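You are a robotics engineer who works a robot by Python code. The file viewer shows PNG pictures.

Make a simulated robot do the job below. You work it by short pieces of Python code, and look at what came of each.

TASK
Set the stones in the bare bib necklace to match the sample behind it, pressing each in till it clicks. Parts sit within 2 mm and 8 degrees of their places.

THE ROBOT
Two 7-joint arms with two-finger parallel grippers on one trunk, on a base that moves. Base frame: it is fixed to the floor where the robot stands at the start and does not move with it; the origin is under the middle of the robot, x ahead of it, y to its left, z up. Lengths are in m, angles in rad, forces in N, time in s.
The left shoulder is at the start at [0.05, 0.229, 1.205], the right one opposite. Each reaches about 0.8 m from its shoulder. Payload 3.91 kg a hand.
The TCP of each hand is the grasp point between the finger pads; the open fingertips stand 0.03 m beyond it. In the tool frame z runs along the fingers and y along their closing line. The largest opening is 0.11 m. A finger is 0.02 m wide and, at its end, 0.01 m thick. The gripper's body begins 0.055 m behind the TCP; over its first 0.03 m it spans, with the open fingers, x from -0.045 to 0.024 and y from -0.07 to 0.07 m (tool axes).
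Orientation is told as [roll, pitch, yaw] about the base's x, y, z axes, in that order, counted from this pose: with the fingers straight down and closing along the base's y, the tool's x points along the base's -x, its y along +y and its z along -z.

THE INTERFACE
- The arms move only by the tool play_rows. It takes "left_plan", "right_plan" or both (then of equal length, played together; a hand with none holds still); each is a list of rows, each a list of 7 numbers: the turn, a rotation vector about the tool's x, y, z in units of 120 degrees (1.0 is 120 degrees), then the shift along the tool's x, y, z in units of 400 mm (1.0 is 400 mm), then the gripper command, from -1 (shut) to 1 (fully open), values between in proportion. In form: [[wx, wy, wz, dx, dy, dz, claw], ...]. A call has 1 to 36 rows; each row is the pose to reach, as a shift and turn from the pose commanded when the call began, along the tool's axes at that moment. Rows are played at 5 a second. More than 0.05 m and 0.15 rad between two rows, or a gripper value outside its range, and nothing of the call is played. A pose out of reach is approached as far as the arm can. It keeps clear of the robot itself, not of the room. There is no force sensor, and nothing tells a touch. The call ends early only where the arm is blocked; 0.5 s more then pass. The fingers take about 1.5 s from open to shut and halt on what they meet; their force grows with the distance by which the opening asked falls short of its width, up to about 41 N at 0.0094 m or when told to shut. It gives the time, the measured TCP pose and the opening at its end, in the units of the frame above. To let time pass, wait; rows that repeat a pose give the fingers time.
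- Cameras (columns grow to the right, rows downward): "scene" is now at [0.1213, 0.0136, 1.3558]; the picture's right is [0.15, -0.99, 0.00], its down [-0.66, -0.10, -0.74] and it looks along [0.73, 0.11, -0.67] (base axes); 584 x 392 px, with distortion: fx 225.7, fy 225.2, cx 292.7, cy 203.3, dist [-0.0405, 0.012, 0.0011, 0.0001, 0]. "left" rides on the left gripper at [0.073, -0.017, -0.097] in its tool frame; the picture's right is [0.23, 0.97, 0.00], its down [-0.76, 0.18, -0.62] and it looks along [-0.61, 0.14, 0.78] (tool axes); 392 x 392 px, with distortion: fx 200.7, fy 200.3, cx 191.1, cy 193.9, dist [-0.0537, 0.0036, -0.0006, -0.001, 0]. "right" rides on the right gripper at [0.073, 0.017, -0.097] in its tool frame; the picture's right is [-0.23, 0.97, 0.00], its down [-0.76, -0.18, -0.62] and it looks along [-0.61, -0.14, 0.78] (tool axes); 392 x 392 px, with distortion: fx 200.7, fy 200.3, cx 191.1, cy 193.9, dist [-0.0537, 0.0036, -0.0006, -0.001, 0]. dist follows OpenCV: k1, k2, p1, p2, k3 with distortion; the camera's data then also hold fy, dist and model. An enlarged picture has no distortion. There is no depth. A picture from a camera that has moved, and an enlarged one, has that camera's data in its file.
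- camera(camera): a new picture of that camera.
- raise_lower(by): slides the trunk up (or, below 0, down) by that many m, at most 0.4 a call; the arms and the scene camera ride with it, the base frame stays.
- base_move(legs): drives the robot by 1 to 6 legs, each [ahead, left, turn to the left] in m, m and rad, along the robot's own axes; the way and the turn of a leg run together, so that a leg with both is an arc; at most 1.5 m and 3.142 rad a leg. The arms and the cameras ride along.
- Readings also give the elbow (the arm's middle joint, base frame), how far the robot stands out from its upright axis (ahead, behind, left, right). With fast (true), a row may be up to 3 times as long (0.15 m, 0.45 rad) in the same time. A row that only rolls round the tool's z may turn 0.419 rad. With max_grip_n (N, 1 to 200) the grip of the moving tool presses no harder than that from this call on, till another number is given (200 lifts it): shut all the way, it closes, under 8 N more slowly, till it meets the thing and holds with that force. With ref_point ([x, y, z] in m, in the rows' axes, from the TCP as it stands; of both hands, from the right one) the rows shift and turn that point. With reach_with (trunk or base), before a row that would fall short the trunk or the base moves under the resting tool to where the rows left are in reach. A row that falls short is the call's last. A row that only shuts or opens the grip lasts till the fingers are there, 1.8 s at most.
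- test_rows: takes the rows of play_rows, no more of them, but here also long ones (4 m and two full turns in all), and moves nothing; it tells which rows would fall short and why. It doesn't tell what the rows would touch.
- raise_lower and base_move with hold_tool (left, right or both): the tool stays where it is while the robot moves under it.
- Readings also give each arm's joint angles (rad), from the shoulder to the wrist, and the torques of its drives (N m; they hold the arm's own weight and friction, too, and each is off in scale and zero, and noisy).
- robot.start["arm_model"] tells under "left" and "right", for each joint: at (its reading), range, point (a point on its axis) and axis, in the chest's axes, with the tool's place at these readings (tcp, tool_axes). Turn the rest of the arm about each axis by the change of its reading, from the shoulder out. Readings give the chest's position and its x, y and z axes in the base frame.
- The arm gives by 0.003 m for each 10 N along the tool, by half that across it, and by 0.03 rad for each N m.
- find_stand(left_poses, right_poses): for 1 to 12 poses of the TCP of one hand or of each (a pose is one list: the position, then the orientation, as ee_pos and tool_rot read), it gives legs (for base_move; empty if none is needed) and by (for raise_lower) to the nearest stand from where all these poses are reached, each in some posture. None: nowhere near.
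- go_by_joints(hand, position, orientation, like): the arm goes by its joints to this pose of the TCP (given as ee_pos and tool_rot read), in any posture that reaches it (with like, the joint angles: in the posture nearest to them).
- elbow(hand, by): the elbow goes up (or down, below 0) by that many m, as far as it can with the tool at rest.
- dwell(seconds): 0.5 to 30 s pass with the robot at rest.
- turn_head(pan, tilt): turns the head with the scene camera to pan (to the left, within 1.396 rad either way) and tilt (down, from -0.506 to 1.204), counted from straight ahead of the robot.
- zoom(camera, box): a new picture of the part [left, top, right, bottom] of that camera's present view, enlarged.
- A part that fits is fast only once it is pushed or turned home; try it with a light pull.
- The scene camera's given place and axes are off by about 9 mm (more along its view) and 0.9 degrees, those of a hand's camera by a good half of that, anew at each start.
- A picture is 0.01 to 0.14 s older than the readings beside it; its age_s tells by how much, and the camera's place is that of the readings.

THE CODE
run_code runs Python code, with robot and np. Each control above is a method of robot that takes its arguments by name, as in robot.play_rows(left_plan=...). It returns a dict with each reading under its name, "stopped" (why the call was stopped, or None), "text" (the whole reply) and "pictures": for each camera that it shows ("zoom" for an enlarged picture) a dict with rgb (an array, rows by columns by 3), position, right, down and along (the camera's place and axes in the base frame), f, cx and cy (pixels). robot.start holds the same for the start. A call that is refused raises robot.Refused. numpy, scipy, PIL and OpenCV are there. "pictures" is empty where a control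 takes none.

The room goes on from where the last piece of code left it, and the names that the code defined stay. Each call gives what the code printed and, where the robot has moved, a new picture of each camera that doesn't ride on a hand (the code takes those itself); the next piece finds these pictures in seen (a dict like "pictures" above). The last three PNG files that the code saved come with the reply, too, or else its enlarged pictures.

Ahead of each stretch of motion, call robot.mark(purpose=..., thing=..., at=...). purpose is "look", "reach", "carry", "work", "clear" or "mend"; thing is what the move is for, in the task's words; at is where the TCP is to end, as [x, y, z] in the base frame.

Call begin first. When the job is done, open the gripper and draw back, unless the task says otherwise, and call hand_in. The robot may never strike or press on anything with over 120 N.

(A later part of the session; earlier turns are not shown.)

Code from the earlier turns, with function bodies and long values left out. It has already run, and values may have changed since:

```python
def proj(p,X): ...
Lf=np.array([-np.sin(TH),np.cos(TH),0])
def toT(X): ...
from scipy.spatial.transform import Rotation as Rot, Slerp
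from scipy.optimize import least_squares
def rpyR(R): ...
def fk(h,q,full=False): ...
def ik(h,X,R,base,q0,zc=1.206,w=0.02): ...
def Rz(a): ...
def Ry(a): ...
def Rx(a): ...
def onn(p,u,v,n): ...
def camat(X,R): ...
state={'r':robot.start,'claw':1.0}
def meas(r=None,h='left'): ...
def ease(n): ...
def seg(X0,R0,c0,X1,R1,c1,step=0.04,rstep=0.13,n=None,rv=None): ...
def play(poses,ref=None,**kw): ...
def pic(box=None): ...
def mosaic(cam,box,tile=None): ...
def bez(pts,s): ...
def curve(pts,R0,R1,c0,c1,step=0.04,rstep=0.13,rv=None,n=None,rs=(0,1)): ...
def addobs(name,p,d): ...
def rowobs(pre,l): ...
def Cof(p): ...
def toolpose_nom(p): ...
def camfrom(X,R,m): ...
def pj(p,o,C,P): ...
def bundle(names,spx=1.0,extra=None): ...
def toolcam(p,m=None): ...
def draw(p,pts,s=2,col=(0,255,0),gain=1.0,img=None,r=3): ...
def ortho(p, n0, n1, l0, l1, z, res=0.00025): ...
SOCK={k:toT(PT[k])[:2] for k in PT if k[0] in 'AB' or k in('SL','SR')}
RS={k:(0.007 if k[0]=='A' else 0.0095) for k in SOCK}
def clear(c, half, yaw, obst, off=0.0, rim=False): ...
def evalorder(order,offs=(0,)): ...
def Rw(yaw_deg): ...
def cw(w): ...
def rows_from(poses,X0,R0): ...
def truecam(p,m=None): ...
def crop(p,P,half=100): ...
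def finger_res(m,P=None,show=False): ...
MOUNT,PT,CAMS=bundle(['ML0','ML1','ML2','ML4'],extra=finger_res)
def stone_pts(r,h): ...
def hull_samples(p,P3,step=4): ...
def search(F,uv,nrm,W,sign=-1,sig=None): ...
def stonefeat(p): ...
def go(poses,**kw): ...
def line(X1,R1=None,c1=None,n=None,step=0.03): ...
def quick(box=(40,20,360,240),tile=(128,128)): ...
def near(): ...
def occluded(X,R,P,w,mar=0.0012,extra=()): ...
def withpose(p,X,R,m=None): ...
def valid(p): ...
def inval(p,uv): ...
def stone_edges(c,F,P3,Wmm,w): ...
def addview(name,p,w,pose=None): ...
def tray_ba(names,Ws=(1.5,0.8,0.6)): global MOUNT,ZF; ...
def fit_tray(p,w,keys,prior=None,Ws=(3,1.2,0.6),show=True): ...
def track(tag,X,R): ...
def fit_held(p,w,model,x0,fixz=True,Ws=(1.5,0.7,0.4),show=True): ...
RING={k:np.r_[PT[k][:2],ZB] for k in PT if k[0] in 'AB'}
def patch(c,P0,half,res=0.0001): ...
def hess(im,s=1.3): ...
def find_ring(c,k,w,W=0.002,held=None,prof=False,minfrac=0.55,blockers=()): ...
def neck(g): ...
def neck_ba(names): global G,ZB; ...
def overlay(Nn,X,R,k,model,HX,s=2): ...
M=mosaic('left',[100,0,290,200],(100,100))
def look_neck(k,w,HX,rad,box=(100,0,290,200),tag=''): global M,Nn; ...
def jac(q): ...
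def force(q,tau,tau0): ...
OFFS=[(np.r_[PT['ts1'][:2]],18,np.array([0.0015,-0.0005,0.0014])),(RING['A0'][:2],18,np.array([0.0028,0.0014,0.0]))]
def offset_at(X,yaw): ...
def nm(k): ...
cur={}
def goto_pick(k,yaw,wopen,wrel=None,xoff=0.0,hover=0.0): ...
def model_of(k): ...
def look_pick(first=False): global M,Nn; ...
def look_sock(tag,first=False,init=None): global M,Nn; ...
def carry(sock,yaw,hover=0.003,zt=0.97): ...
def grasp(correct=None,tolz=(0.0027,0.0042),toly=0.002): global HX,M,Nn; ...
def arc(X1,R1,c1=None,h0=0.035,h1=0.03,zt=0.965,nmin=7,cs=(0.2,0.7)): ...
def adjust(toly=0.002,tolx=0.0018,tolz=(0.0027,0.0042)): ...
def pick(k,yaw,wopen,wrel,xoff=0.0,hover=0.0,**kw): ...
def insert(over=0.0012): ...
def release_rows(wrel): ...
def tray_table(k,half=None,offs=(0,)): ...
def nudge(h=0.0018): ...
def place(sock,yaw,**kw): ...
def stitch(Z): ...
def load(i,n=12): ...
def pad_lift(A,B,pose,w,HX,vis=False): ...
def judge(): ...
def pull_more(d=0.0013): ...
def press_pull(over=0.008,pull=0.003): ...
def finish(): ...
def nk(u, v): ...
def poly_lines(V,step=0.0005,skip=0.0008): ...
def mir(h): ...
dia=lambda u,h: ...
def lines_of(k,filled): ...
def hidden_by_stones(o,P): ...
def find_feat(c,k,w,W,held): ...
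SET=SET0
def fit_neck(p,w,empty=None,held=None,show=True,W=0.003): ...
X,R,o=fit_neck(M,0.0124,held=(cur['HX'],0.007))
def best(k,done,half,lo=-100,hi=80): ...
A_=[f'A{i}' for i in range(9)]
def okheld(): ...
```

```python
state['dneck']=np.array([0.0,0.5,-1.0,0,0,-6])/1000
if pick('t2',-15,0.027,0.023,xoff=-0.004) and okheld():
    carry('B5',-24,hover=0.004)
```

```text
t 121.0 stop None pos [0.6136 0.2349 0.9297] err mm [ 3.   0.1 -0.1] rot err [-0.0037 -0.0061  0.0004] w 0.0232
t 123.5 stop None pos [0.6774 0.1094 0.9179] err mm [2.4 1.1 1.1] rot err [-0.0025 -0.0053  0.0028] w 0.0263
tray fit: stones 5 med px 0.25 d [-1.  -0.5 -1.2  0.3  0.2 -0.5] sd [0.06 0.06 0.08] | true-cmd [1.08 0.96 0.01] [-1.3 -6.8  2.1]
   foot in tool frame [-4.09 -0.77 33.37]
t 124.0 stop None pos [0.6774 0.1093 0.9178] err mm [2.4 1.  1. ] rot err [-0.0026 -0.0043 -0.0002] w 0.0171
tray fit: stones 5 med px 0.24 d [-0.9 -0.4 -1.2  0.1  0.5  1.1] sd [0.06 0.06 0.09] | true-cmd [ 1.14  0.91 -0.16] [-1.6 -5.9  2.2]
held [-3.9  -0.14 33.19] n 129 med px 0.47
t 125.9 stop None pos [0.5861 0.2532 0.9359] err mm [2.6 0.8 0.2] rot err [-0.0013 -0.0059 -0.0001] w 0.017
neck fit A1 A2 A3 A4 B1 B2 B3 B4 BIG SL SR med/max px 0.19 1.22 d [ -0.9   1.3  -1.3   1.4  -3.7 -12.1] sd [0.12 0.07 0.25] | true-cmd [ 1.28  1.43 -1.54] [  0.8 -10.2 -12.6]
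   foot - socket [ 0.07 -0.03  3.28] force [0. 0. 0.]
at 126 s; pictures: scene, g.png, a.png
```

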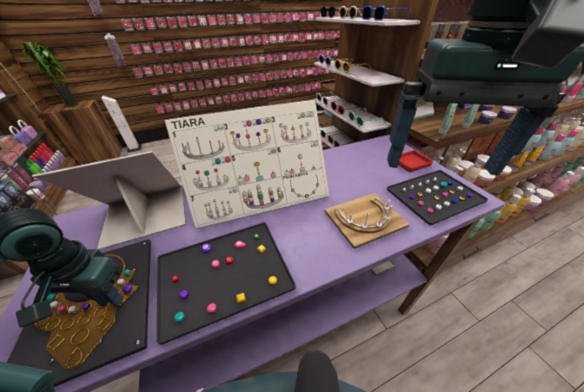

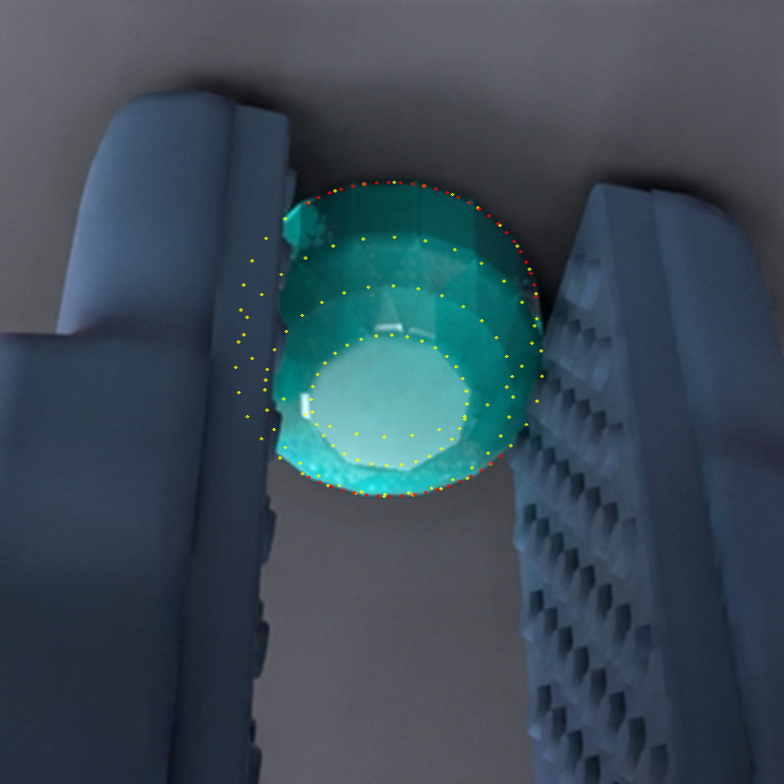

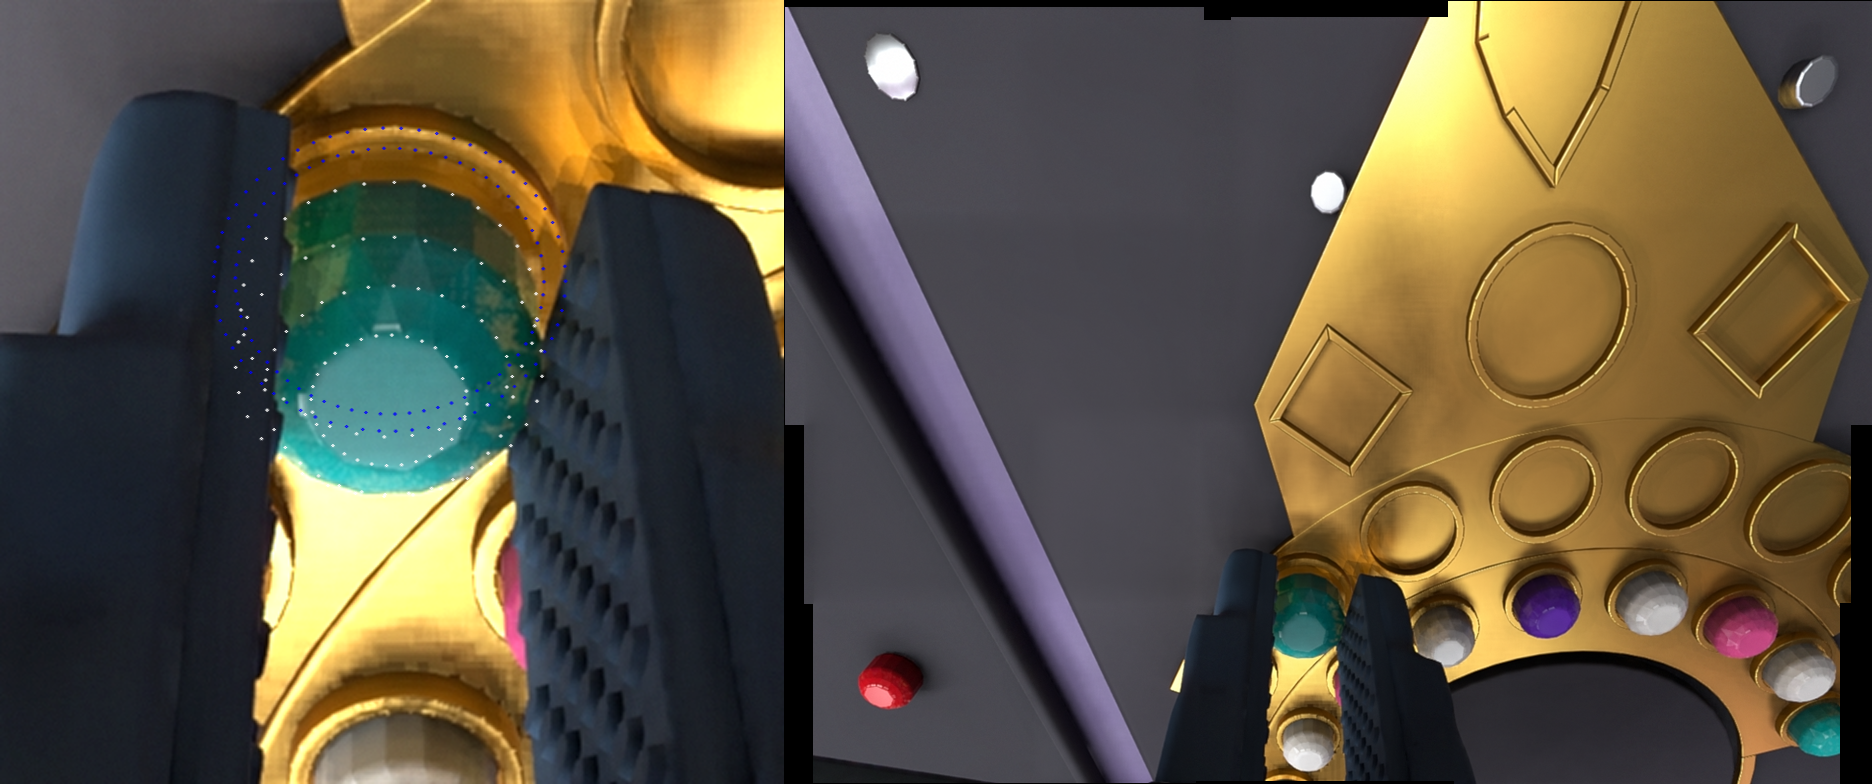

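```python
def room(half):
    X,R=cur['pose'];fw=toT(-R[:,0])[:2];yaw=np.arctan2(fw[1],fw[0])
    return clear(toT(RING[cur['sock']])[:2],half,yaw,[(SOCK[j],RS[j]) for j in SET],-cur['HX'][0])
print('room',room(0.0115))
finish()
```

```text
room 0.006362112024439791
t 127.0 stop None pos [0.5861 0.2527 0.9311] err mm [2.7 0.3 2.4] rot err [-0.0013 -0.0059 -0.0001] w 0.017
neck fit A1 A2 A3 A4 B1 B2 B3 B4 BIG SL SR med/max px 0.11 0.55 d [ 0.7  1.4 -1.8  2.1  0.6 -2.6] sd [0.11 0.07 0.23] | true-cmd [1.44 1.44 0.54] [ 0.9 -5.5 -2.6]
   foot - socket [ 0.    0.05 -1.58] force [ 1.  -0.3 -5.2]
t 128.5 stop None pos [0.5857 0.2529 0.9347] err mm [2.3 0.5 1.8] rot err [-0.0033 -0.0058  0.0009] w 0.017
neck fit A1 A2 A3 A4 B1 B2 B3 B4 BIG SL SR med/max px 0.2 1.15 d [-0.6  0.1 -4.1  8.8 -4.8 -5.5] sd [0.12 0.07 0.29] | true-cmd [ 1.26  1.22 -3.22] [  5.9 -10.8  -5. ]
   foot - socket [ 0.   -0.01 -1.12] force [-0.3  1.4  1.8]
   PULL: rise against the pad [1.05 1.06 3.14] sd 0.08 against the necklace 0.46
   FAST
at 129 s; pictures: scene, a.png, b.png
```

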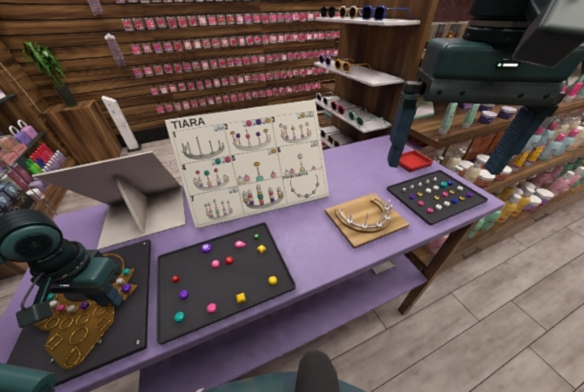

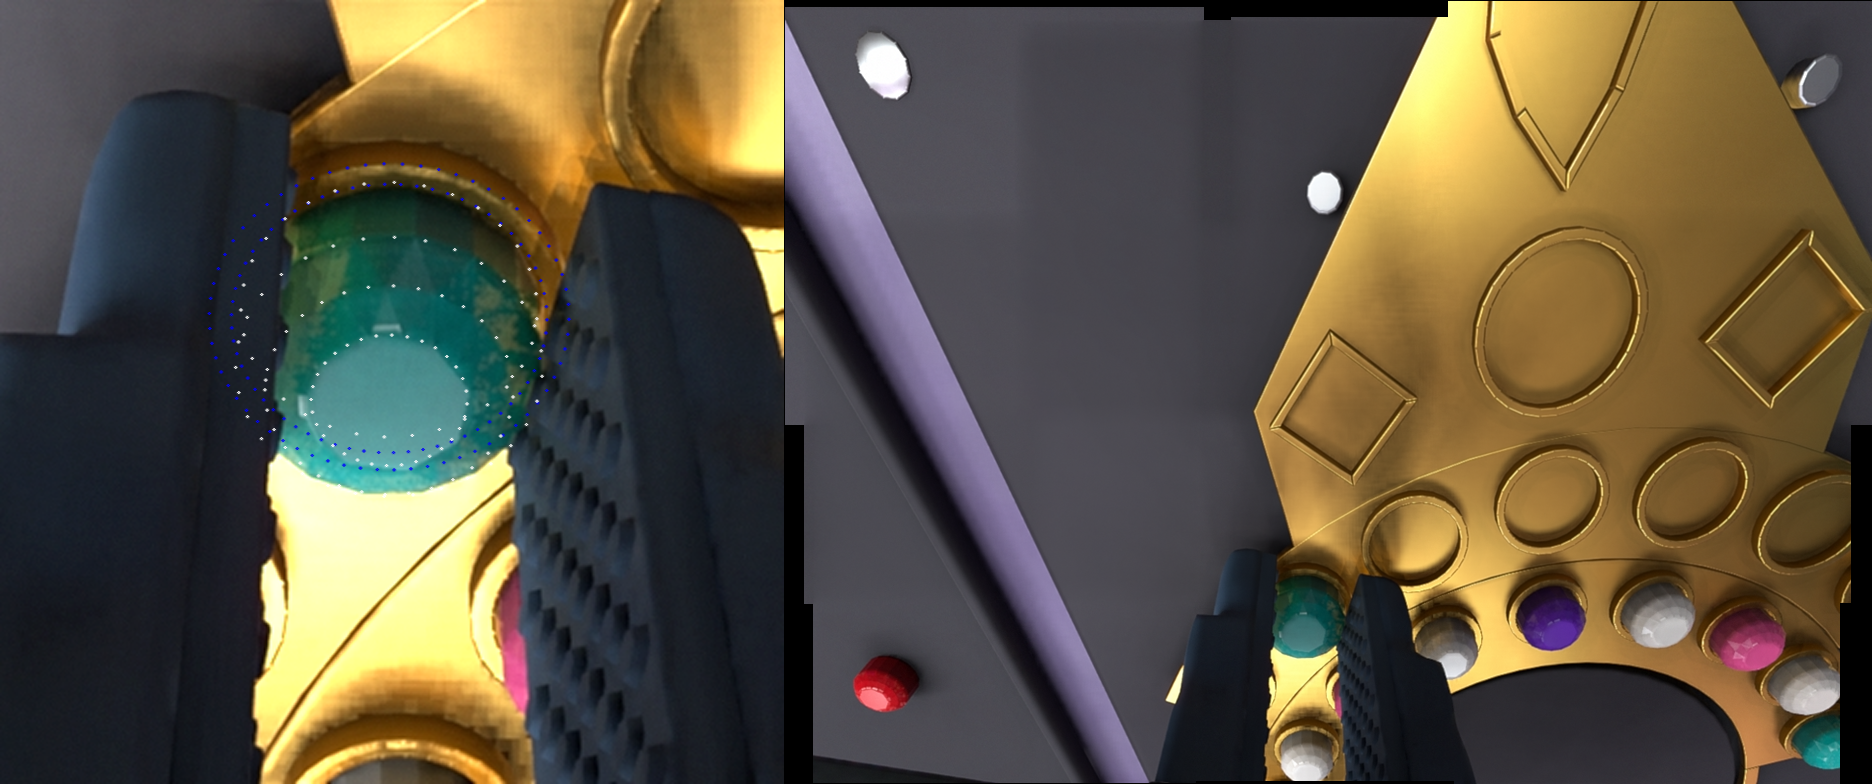

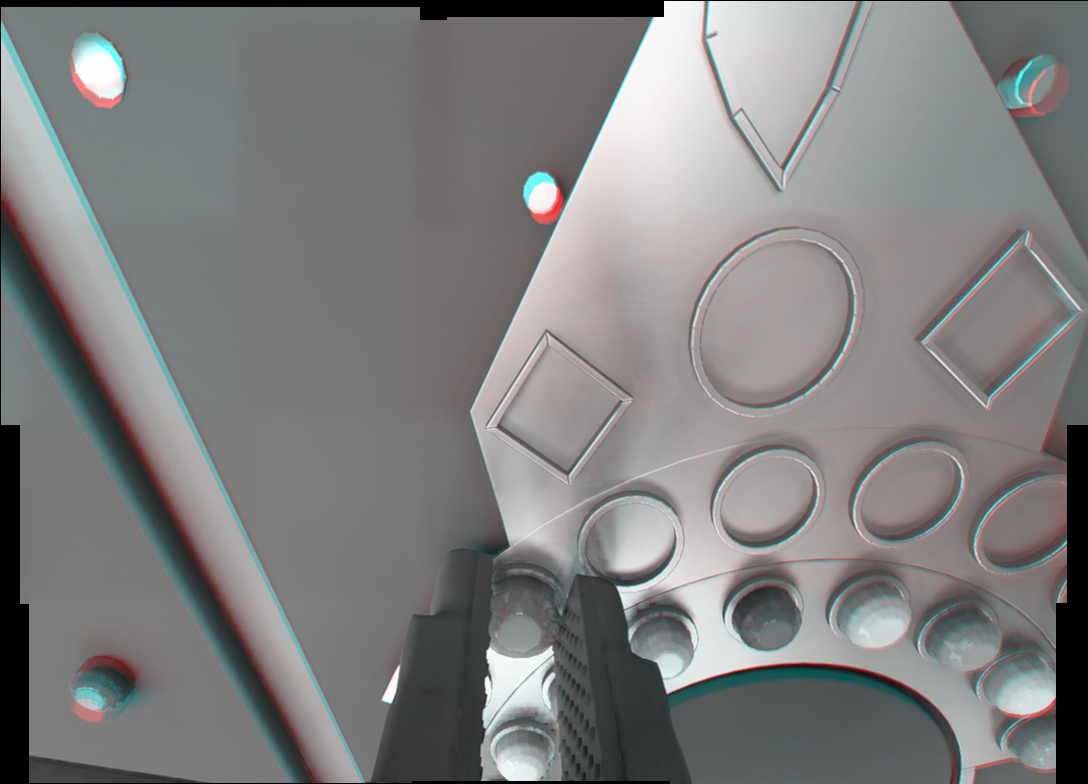

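```python
def finish():
    insert();e=cur['e']
    if e[2]<-0.0011 and np.linalg.norm(e[:2])<0.0006: press_pull(pull=0.0026)
    else: print('NOT IN THE SOCKET')
state['dneck']=np.array([0.0,0.8,-1.0,0,0,-4])/1000
if pick('p2',-55,0.027,0.023,xoff=-0.004) and okheld(): place('B4',-30,hover=0.004)
```

```text
t 129.4 stop None pos [0.5865 0.2524 0.9305] err mm [ 3.1 -0.   0.8] rot err [-0.0013 -0.0059  0.0009] w 0.0232
t 131.7 stop None pos [0.6755 0.0619 0.9172] err mm [2.1 1.7 0.7] rot err [-0.0017  0.0011 -0.0021] w 0.027
tray fit: stones 6 med px 0.27 d [-0.5 -0.2 -0.6 -1.1 -0.7  0.7] sd [0.04 0.04 0.06] | true-cmd [0.82 1.36 0.15] [-1.5  0.5 -1.5]
   foot in tool frame [-4.74 -0.24 33.14]
t 132.5 stop None pos [0.6756 0.0618 0.9171] err mm [2.2 1.6 0.6] rot err [-0.0028 -0.0041 -0.0011] w 0.0176
tray fit: stones 6 med px 0.26 d [-0.6 -0.5 -1.3 -0.9 -0.2 -0.4] sd [0.04 0.04 0.06] | true-cmd [ 0.92  1.31 -0.11] [-2.7 -5.  -0.6]
held [-4.47  0.09 32.92] n 132 med px 0.48
t 135.1 stop None pos [0.5652 0.2733 0.937 ] err mm [ 2.7 -0.   1.2] rot err [-0.0026 -0.0036  0.0006] w 0.0176
neck fit A0 A1 A2 B0 B1 B2 B3 BIG SL SR DROP med/max px 0.13 0.52 d [-1.3  0.1 -1.3  0.3  0.  -7.8] sd [0.11 0.07 0.16] | true-cmd [ 1.14  0.82 -0.97] [-2.6 -4.4 -8.3]
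   foot - socket [-0.2  -0.89  4.22] force [0. 0. 0.]
t 135.9 stop None pos [0.5651 0.2755 0.9312] err mm [2.4 1.3 2.7] rot err [-0.001  -0.0059 -0.0014] w 0.0176
neck fit A0 A1 A2 A3 B0 B1 B2 B3 BIG SL SR DROP med/max px 0.11 0.47 d [-0.2 -0.3 -1.8 -0.4  1.1 -5.7] sd [0.09 0.06 0.15] | true-cmd [1.2  0.87 0.47] [-1.7 -4.6 -7.4]
   foot - socket [ 0.06  0.09 -1.63] force [ 0.8 -1.  -6.8]
t 137.3 stop None pos [0.5651 0.2751 0.9296] err mm [ 2.4  0.9 -2.7] rot err [-0.0029 -0.0056 -0.0014] w 0.0176
neck fit A0 A1 A2 A3 B0 B1 B2 B3 BIG SR DROP med/max px 0.12 0.55 d [-0.5 -1.  -1.1  1.2 -2.8  5.1] sd [0.1  0.06 0.15] | true-cmd [ 1.08  0.78 -3.4 ] [-1.5 -8.1  2.3]
   foot - socket [ 0.07  0.05 -1.68] force [0.5 1.2 1.3]
   PULL: rise against the pad [-0.37  1.13  0.31] sd 0.08 against the necklace -0.05
   NOT PROVEN
t 137.8 stop None pos [0.565  0.2757 0.9321] err mm [ 2.3  1.5 -1.5] rot err [-0.0046 -0.0033 -0.0014] w 0.0176
neck fit A0 A1 A2 A3 B0 B1 B2 B3 BIG SL SR DROP med/max px 0.12 0.49 d [-1.  -1.1 -3.3  8.4 -6.5  4.3] sd [0.09 0.06 0.15] | true-cmd [ 1.05  0.62 -4.74] [ 3.3 -9.2  2.6]
   foot - socket [ 0.07  0.05 -1.72] force [0.1 1.5 3.7]
   PULL: rise against the pad [-0.41  1.08  1.91] sd 0.07 against the necklace -0.1
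   FAST
at 138 s; pictures: scene, g.png, a.png, b.png
```

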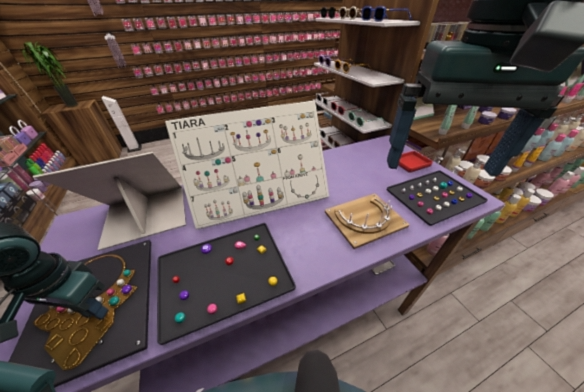

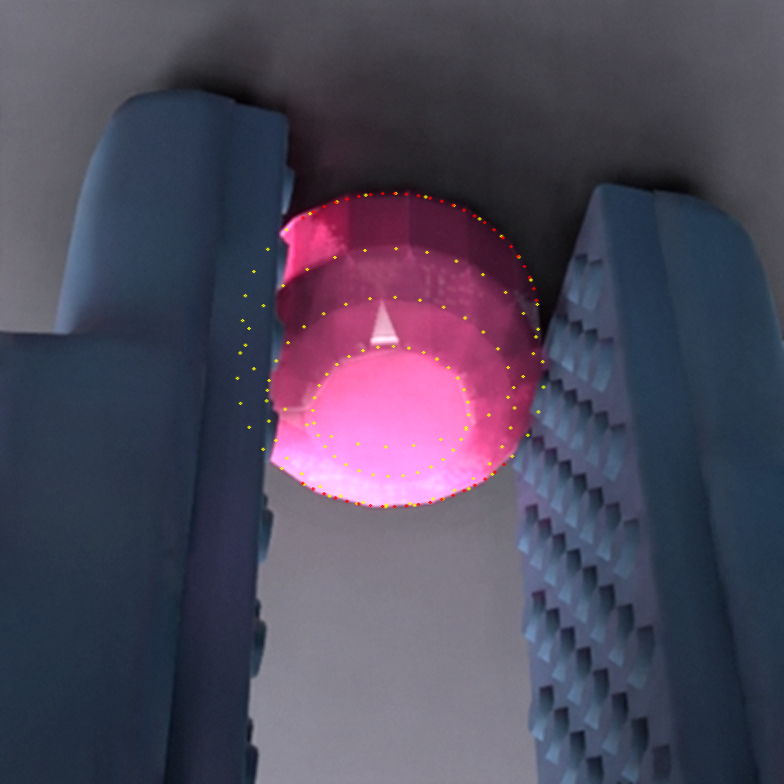

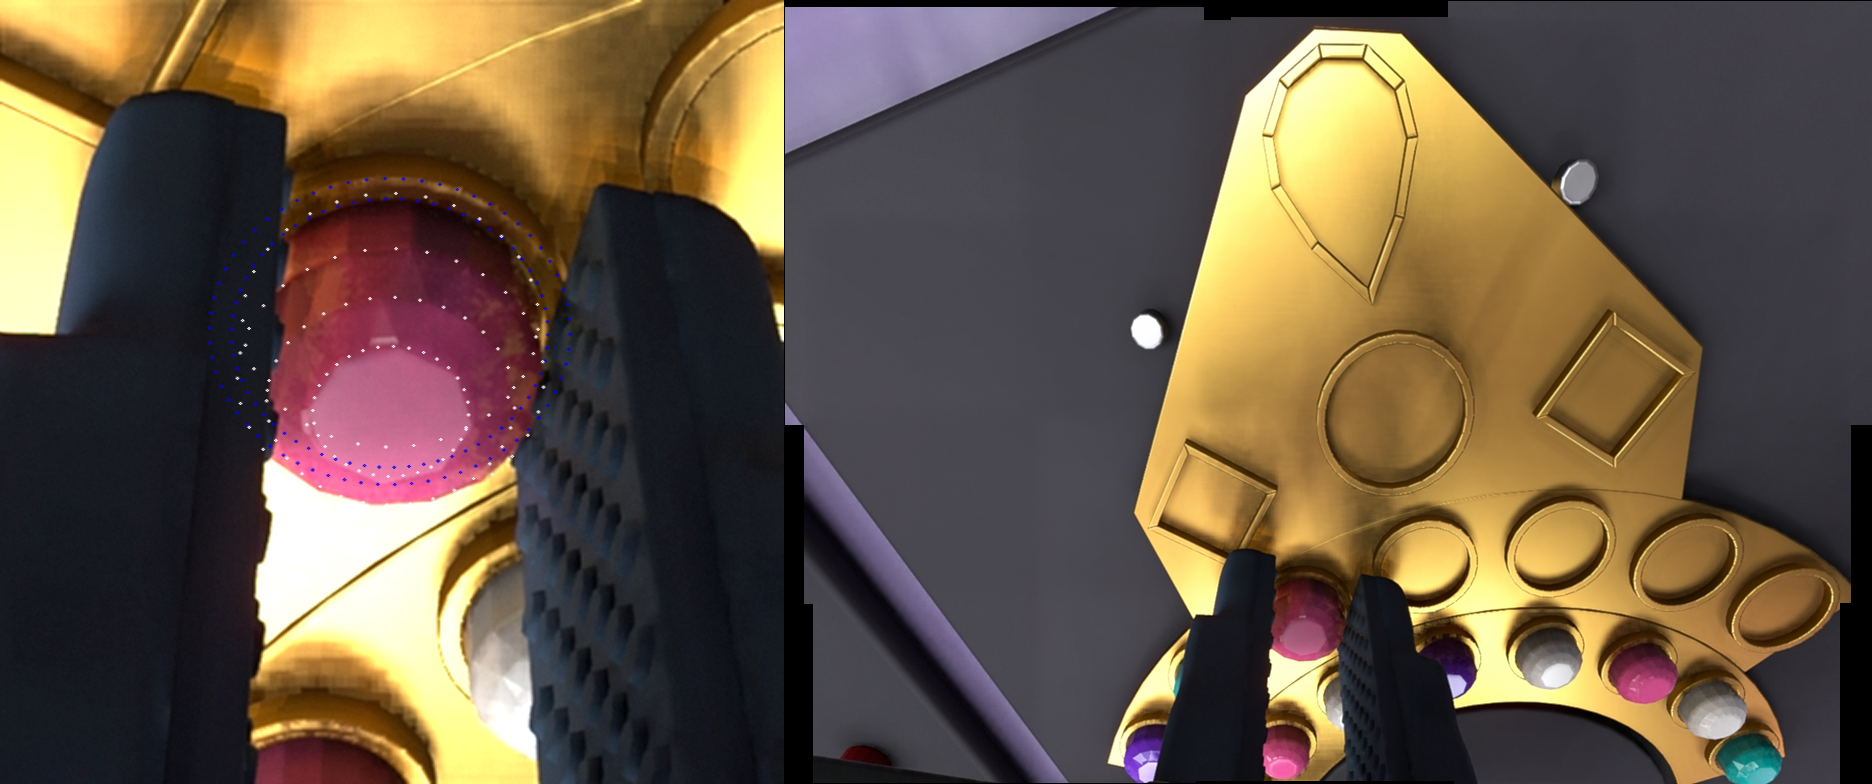

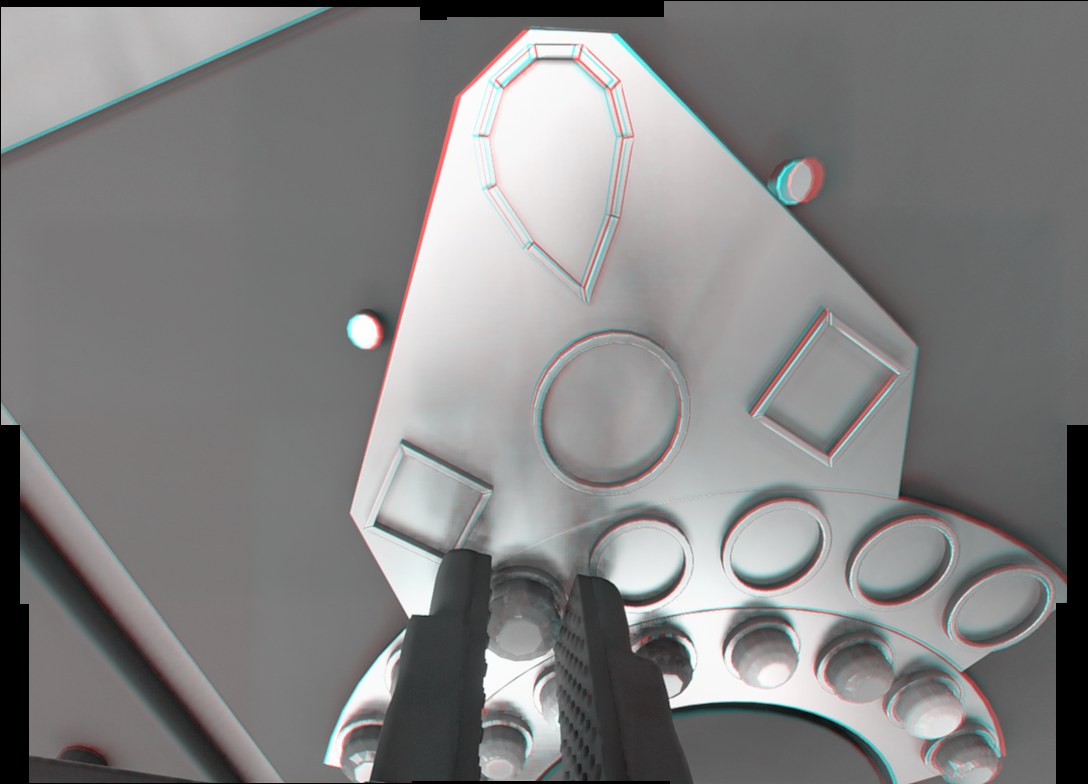

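```python
MD=mosaic('left',[150,5,310,165]);Xd,Rd=cur['pose'];CD=withpose(MD,Xd,Rd)
def finish():
    insert();e=cur['e']
    if e[2]<-0.0011 and np.linalg.norm(e[:2])<0.0006: press_pull(pull=0.003)
    else: print('NOT IN THE SOCKET')
state['dneck']=np.array([-0.5,0,-1.0,0,0,0])/1000
if pick('y',-30,0.027,0.023,xoff=-0.004) and okheld(): place('B3',-42,hover=0.004)
```

```text
t 138.7 stop None pos [0.5651 0.2776 0.9305] err mm [2.4 3.4 1. ] rot err [-0.0021 -0.0067 -0.0024] w 0.0235
t 142.5 stop None pos [ 0.6226 -0.0819  0.9174] err mm [ 2.4 -0.2  1.4] rot err [ 0.0017 -0.0023  0.0046] w 0.027
tray fit: stones 3 med px 0.21 d [-0.4  0.1 -0.8  0.6 -0.6 -1.2] sd [0.13 0.08 0.17] | true-cmd [1.45 0.34 0.54] [ 2.4 -2.7  2.6]
   foot in tool frame [-3.89  0.39 33.07]
t 143.1 stop None pos [ 0.6225 -0.0819  0.9174] err mm [ 2.3 -0.2  1.4] rot err [ 0.0017 -0.0023  0.0046] w 0.0175
tray fit: stones 2 med px 0.28 d [-0.2  0.1 -0.5 -0.5  0.4 -0.1] sd [0.17 0.17 0.26] | true-cmd [1.46 0.3  0.76] [ 1.3 -1.7  3.5]
held [-4.2   0.1  33.28] n 133 med px 0.41
t 147.0 stop None pos [0.5518 0.2985 0.9373] err mm [ 2.7 -1.4  1.3] rot err [-0.0045 -0.0004  0.004 ] w 0.0175
neck fit A0 B0 B1 B2 BIG SL SR DROP med/max px 0.06 0.52 d [-1.5  0.2 -0.8 -2.4 -2.4  6.1] sd [0.11 0.08 0.1 ] | true-cmd [ 0.46 -0.94  0.41] [-5.9 -3.1  9.9]
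   foot - socket [-0.83 -2.55  5.44] force [0. 0. 0.]
t 147.6 stop None pos [0.5514 0.3026 0.9316] err mm [ 1.4  0.1 -0.7] rot err [-0.007  -0.0016  0.004 ] w 0.0175
neck fit A0 B0 B1 B2 BIG SL SR DROP med/max px 0.09 0.51 d [-0.9 -0.6 -0.2 -1.5 -2.9  7.1] sd [0.09 0.07 0.09] | true-cmd [ 0.1  -0.25 -0.85] [-7.2 -4.3 10.4]
   foot - socket [-0.32  0.65  0.55] force [ 0.8 -0.5 -2.4]
t 148.4 stop None pos [0.5515 0.3022 0.9311] err mm [1.2 0.4 2.3] rot err [-0.0026 -0.0011  0.004 ] w 0.0175
neck fit A0 A1 B0 B1 B2 BIG SL SR DROP med/max px 0.1 0.54 d [-0.9 -0.9 -1.  -1.8 -1.8  7.6] sd [0.08 0.06 0.09] | true-cmd [ 0.18 -0.25  0.52] [-4.3 -4.  11.4]
   foot - socket [ 0.07  0.1  -1.59] force [ 1.3 -2.3 -6. ]
t 149.8 stop None pos [0.5507 0.3032 0.9314] err mm [ 0.4  1.4 -1.6] rot err [-0.0057 -0.001   0.003 ] w 0.0175
neck fit A0 B0 B1 B2 BIG SL SR DROP med/max px 0.12 0.56 d [-0.2 -1.5 -2.3  3.9 -6.2 10.9] sd [0.09 0.06 0.09] | true-cmd [ 0.08 -0.36 -3.68] [-1.6 -7.  13.9]
   foot - socket [ 0.08  0.09 -1.58] force [ 0.9 -0.7  0.7]
   PULL: rise against the pad [0.09 0.91 1.09] sd 0.07 against the necklace 0.01
   FAST
at 150 s; pictures: scene, g.png, a.png, b.png
```

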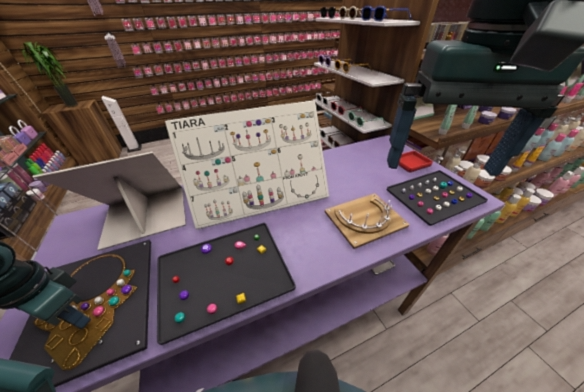

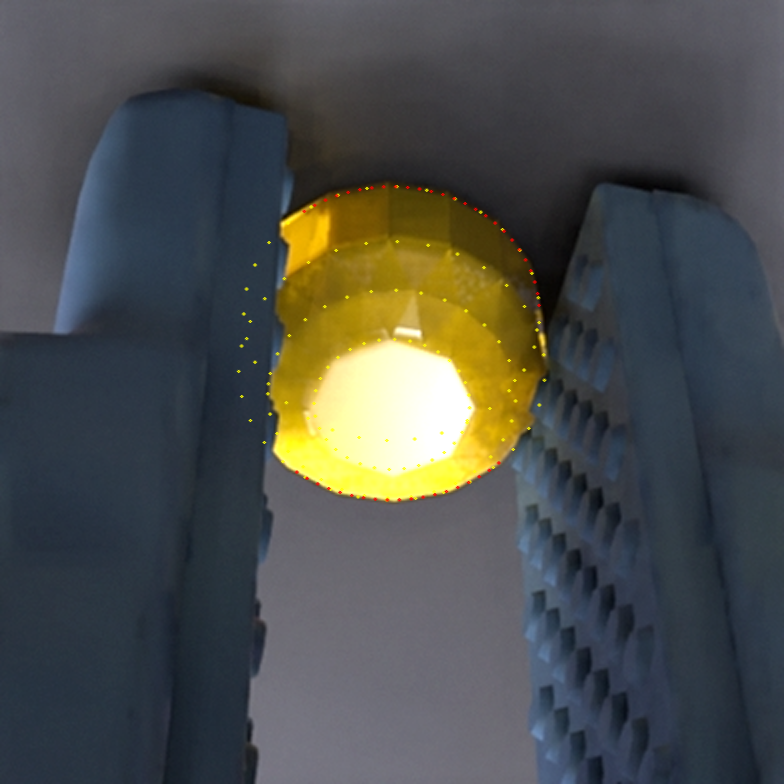

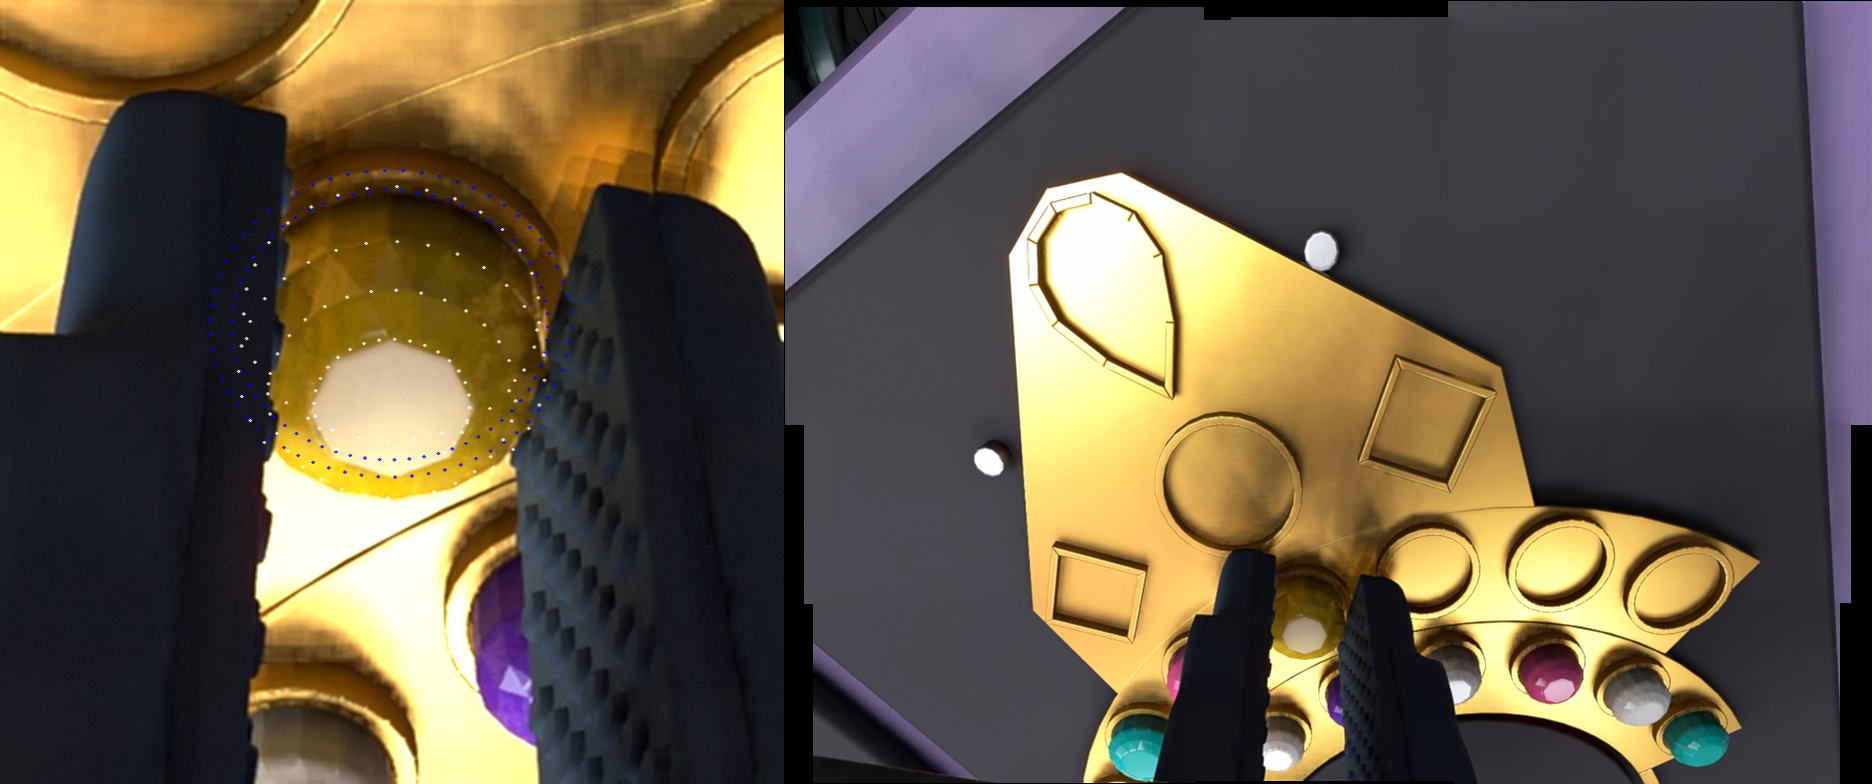

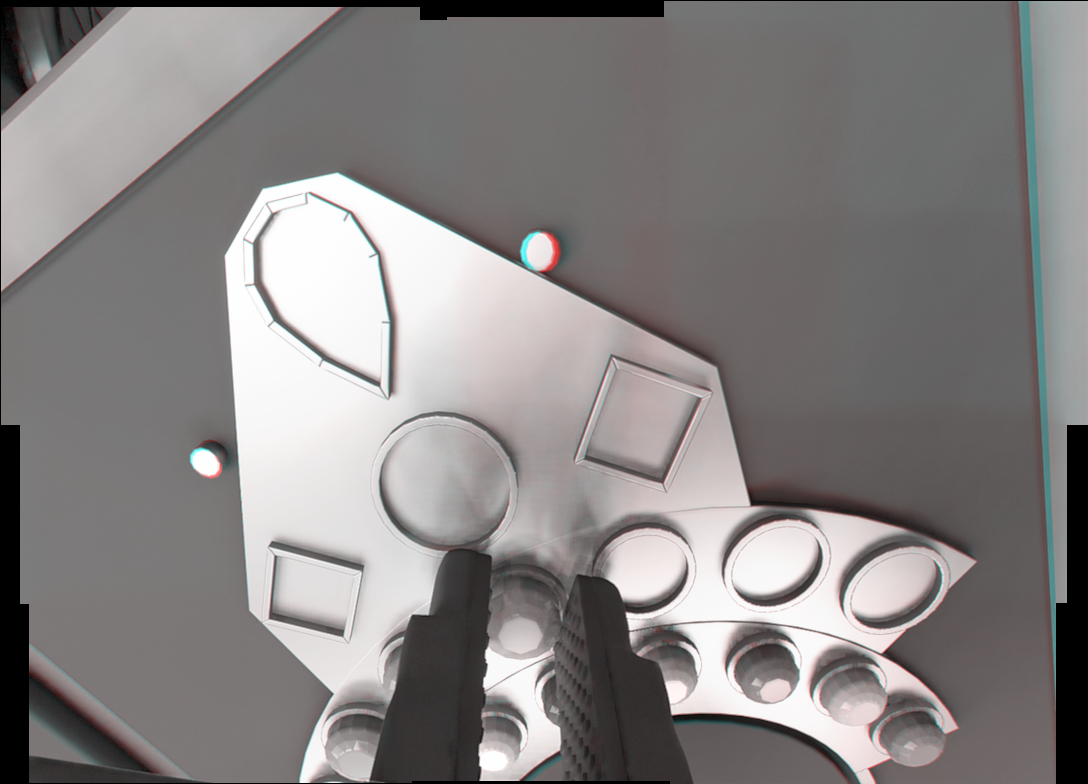

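```python
def trim_offs():
    neckk=[i for i,o in enumerate(OFFS) if o[0]@Lf[:2]>-0.03]
    for i in neckk[:-3][::-1]: OFFS.pop(i)
trim_offs()
def nudge(h=0.0025):
    e=cur['e'];Xc,Rc=state['C'];d=-e+[0,0,min(h,e[2])]
    robot.mark(purpose='carry',thing=cur['name'],at=(cur['pose'][0]+d).tolist())
    go(line(Xc+d,n=1));look_sock('low')
state['dneck']=np.array([-0.5,-0.8,-1.0,0,0,8])/1000
if pick('p1',-10,0.027,0.023,xoff=-0.004) and okheld(): place('B2',-56,hover=0.004)
```

```text
t 150.9 stop None pos [0.5514 0.304  0.9303] err mm [1.1 2.2 0.5] rot err [-0.0039 -0.0017  0.003 ] w 0.0234
t 153.6 stop None pos [0.5649 0.0438 0.9165] err mm [ 0.7 -0.2 -0. ] rot err [-0.0006 -0.0022 -0.0005] w 0.0274
tray fit: stones 2 med px 0.33 d [ 0.7 -0.5  0.2 -0.2 -0.1 -0.8] sd [0.14 0.11 0.22] | true-cmd [ 0.68 -0.55  0.19] [-0.9 -2.8 -1.2]
   foot in tool frame [-4.51  1.05 33.21]
t 154.2 stop None pos [0.5662 0.0439 0.9187] err mm [ 2.  -0.1  2.2] rot err [-0.0006 -0.0022 -0.0005] w 0.0177
tray fit: stones 2 med px 0.39 d [-0.5 -0.4 -0.7 -0.2  0.3  2.3] sd [0.22 0.29 0.42] | true-cmd [0.77 0.08 1.12] [-1.4 -2.6  1.4]
held [-4.25  0.14 34.14] n 131 med px 0.43
t 157.1 stop None pos [0.5454 0.3298 0.9362] err mm [ 1.5 -1.4  0.4] rot err [ 0.0033 -0.0023  0.0014] w 0.0177
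neck fit A0 A1 B0 B1 BIG SL SR DROP med/max px 0.17 0.37 d [-1.8 -0.5 -1.5 -3.6 -3.  14.3] sd [0.1  0.09 0.08] | true-cmd [-0.56 -0.83 -0.95] [-0.8 -6.5 14.5]
   foot - socket [-0.97 -0.4   3.07] force [0. 0. 0.]
t 158.1 stop None pos [0.5473 0.3323 0.9305] err mm [2.4 0.7 0.8] rot err [ 0.0025 -0.0017  0.0034] w 0.0177
neck fit A0 A1 B0 B1 BIG SL SR DROP med/max px 0.13 0.34 d [-1.8 -1.9 -0.3 -4.2 -3.1 13.1] sd [0.09 0.07 0.07] | true-cmd [-0.27 -0.85  0.06] [-1.5 -5.4 15.3]
   foot - socket [ 0.26 -0.04 -2.05] force [ 0.2 -1.1 -2.5]
t 159.8 stop None pos [0.5454 0.3319 0.9316] err mm [ 0.5  0.3 -2.3] rot err [-0.0062 -0.0018 -0.0016] w 0.0177
neck fit A0 A1 B0 B1 BIG SL SR DROP med/max px 0.11 0.34 d [-0.9 -1.2 -2.  -3.6 -4.1 18.1] sd [0.09 0.07 0.07] | true-cmd [-0.33 -0.53 -4.2 ] [-10.3  -7.7  16.1]
   foot - socket [ 0.28 -0.02 -2.07] force [-0.8  3.4  5.4]
   PULL: rise against the pad [-0.04  0.42  1.15] sd 0.1 against the necklace -0.02
   FAST
at 160 s; pictures: scene, g.png, a.png, b.png
```

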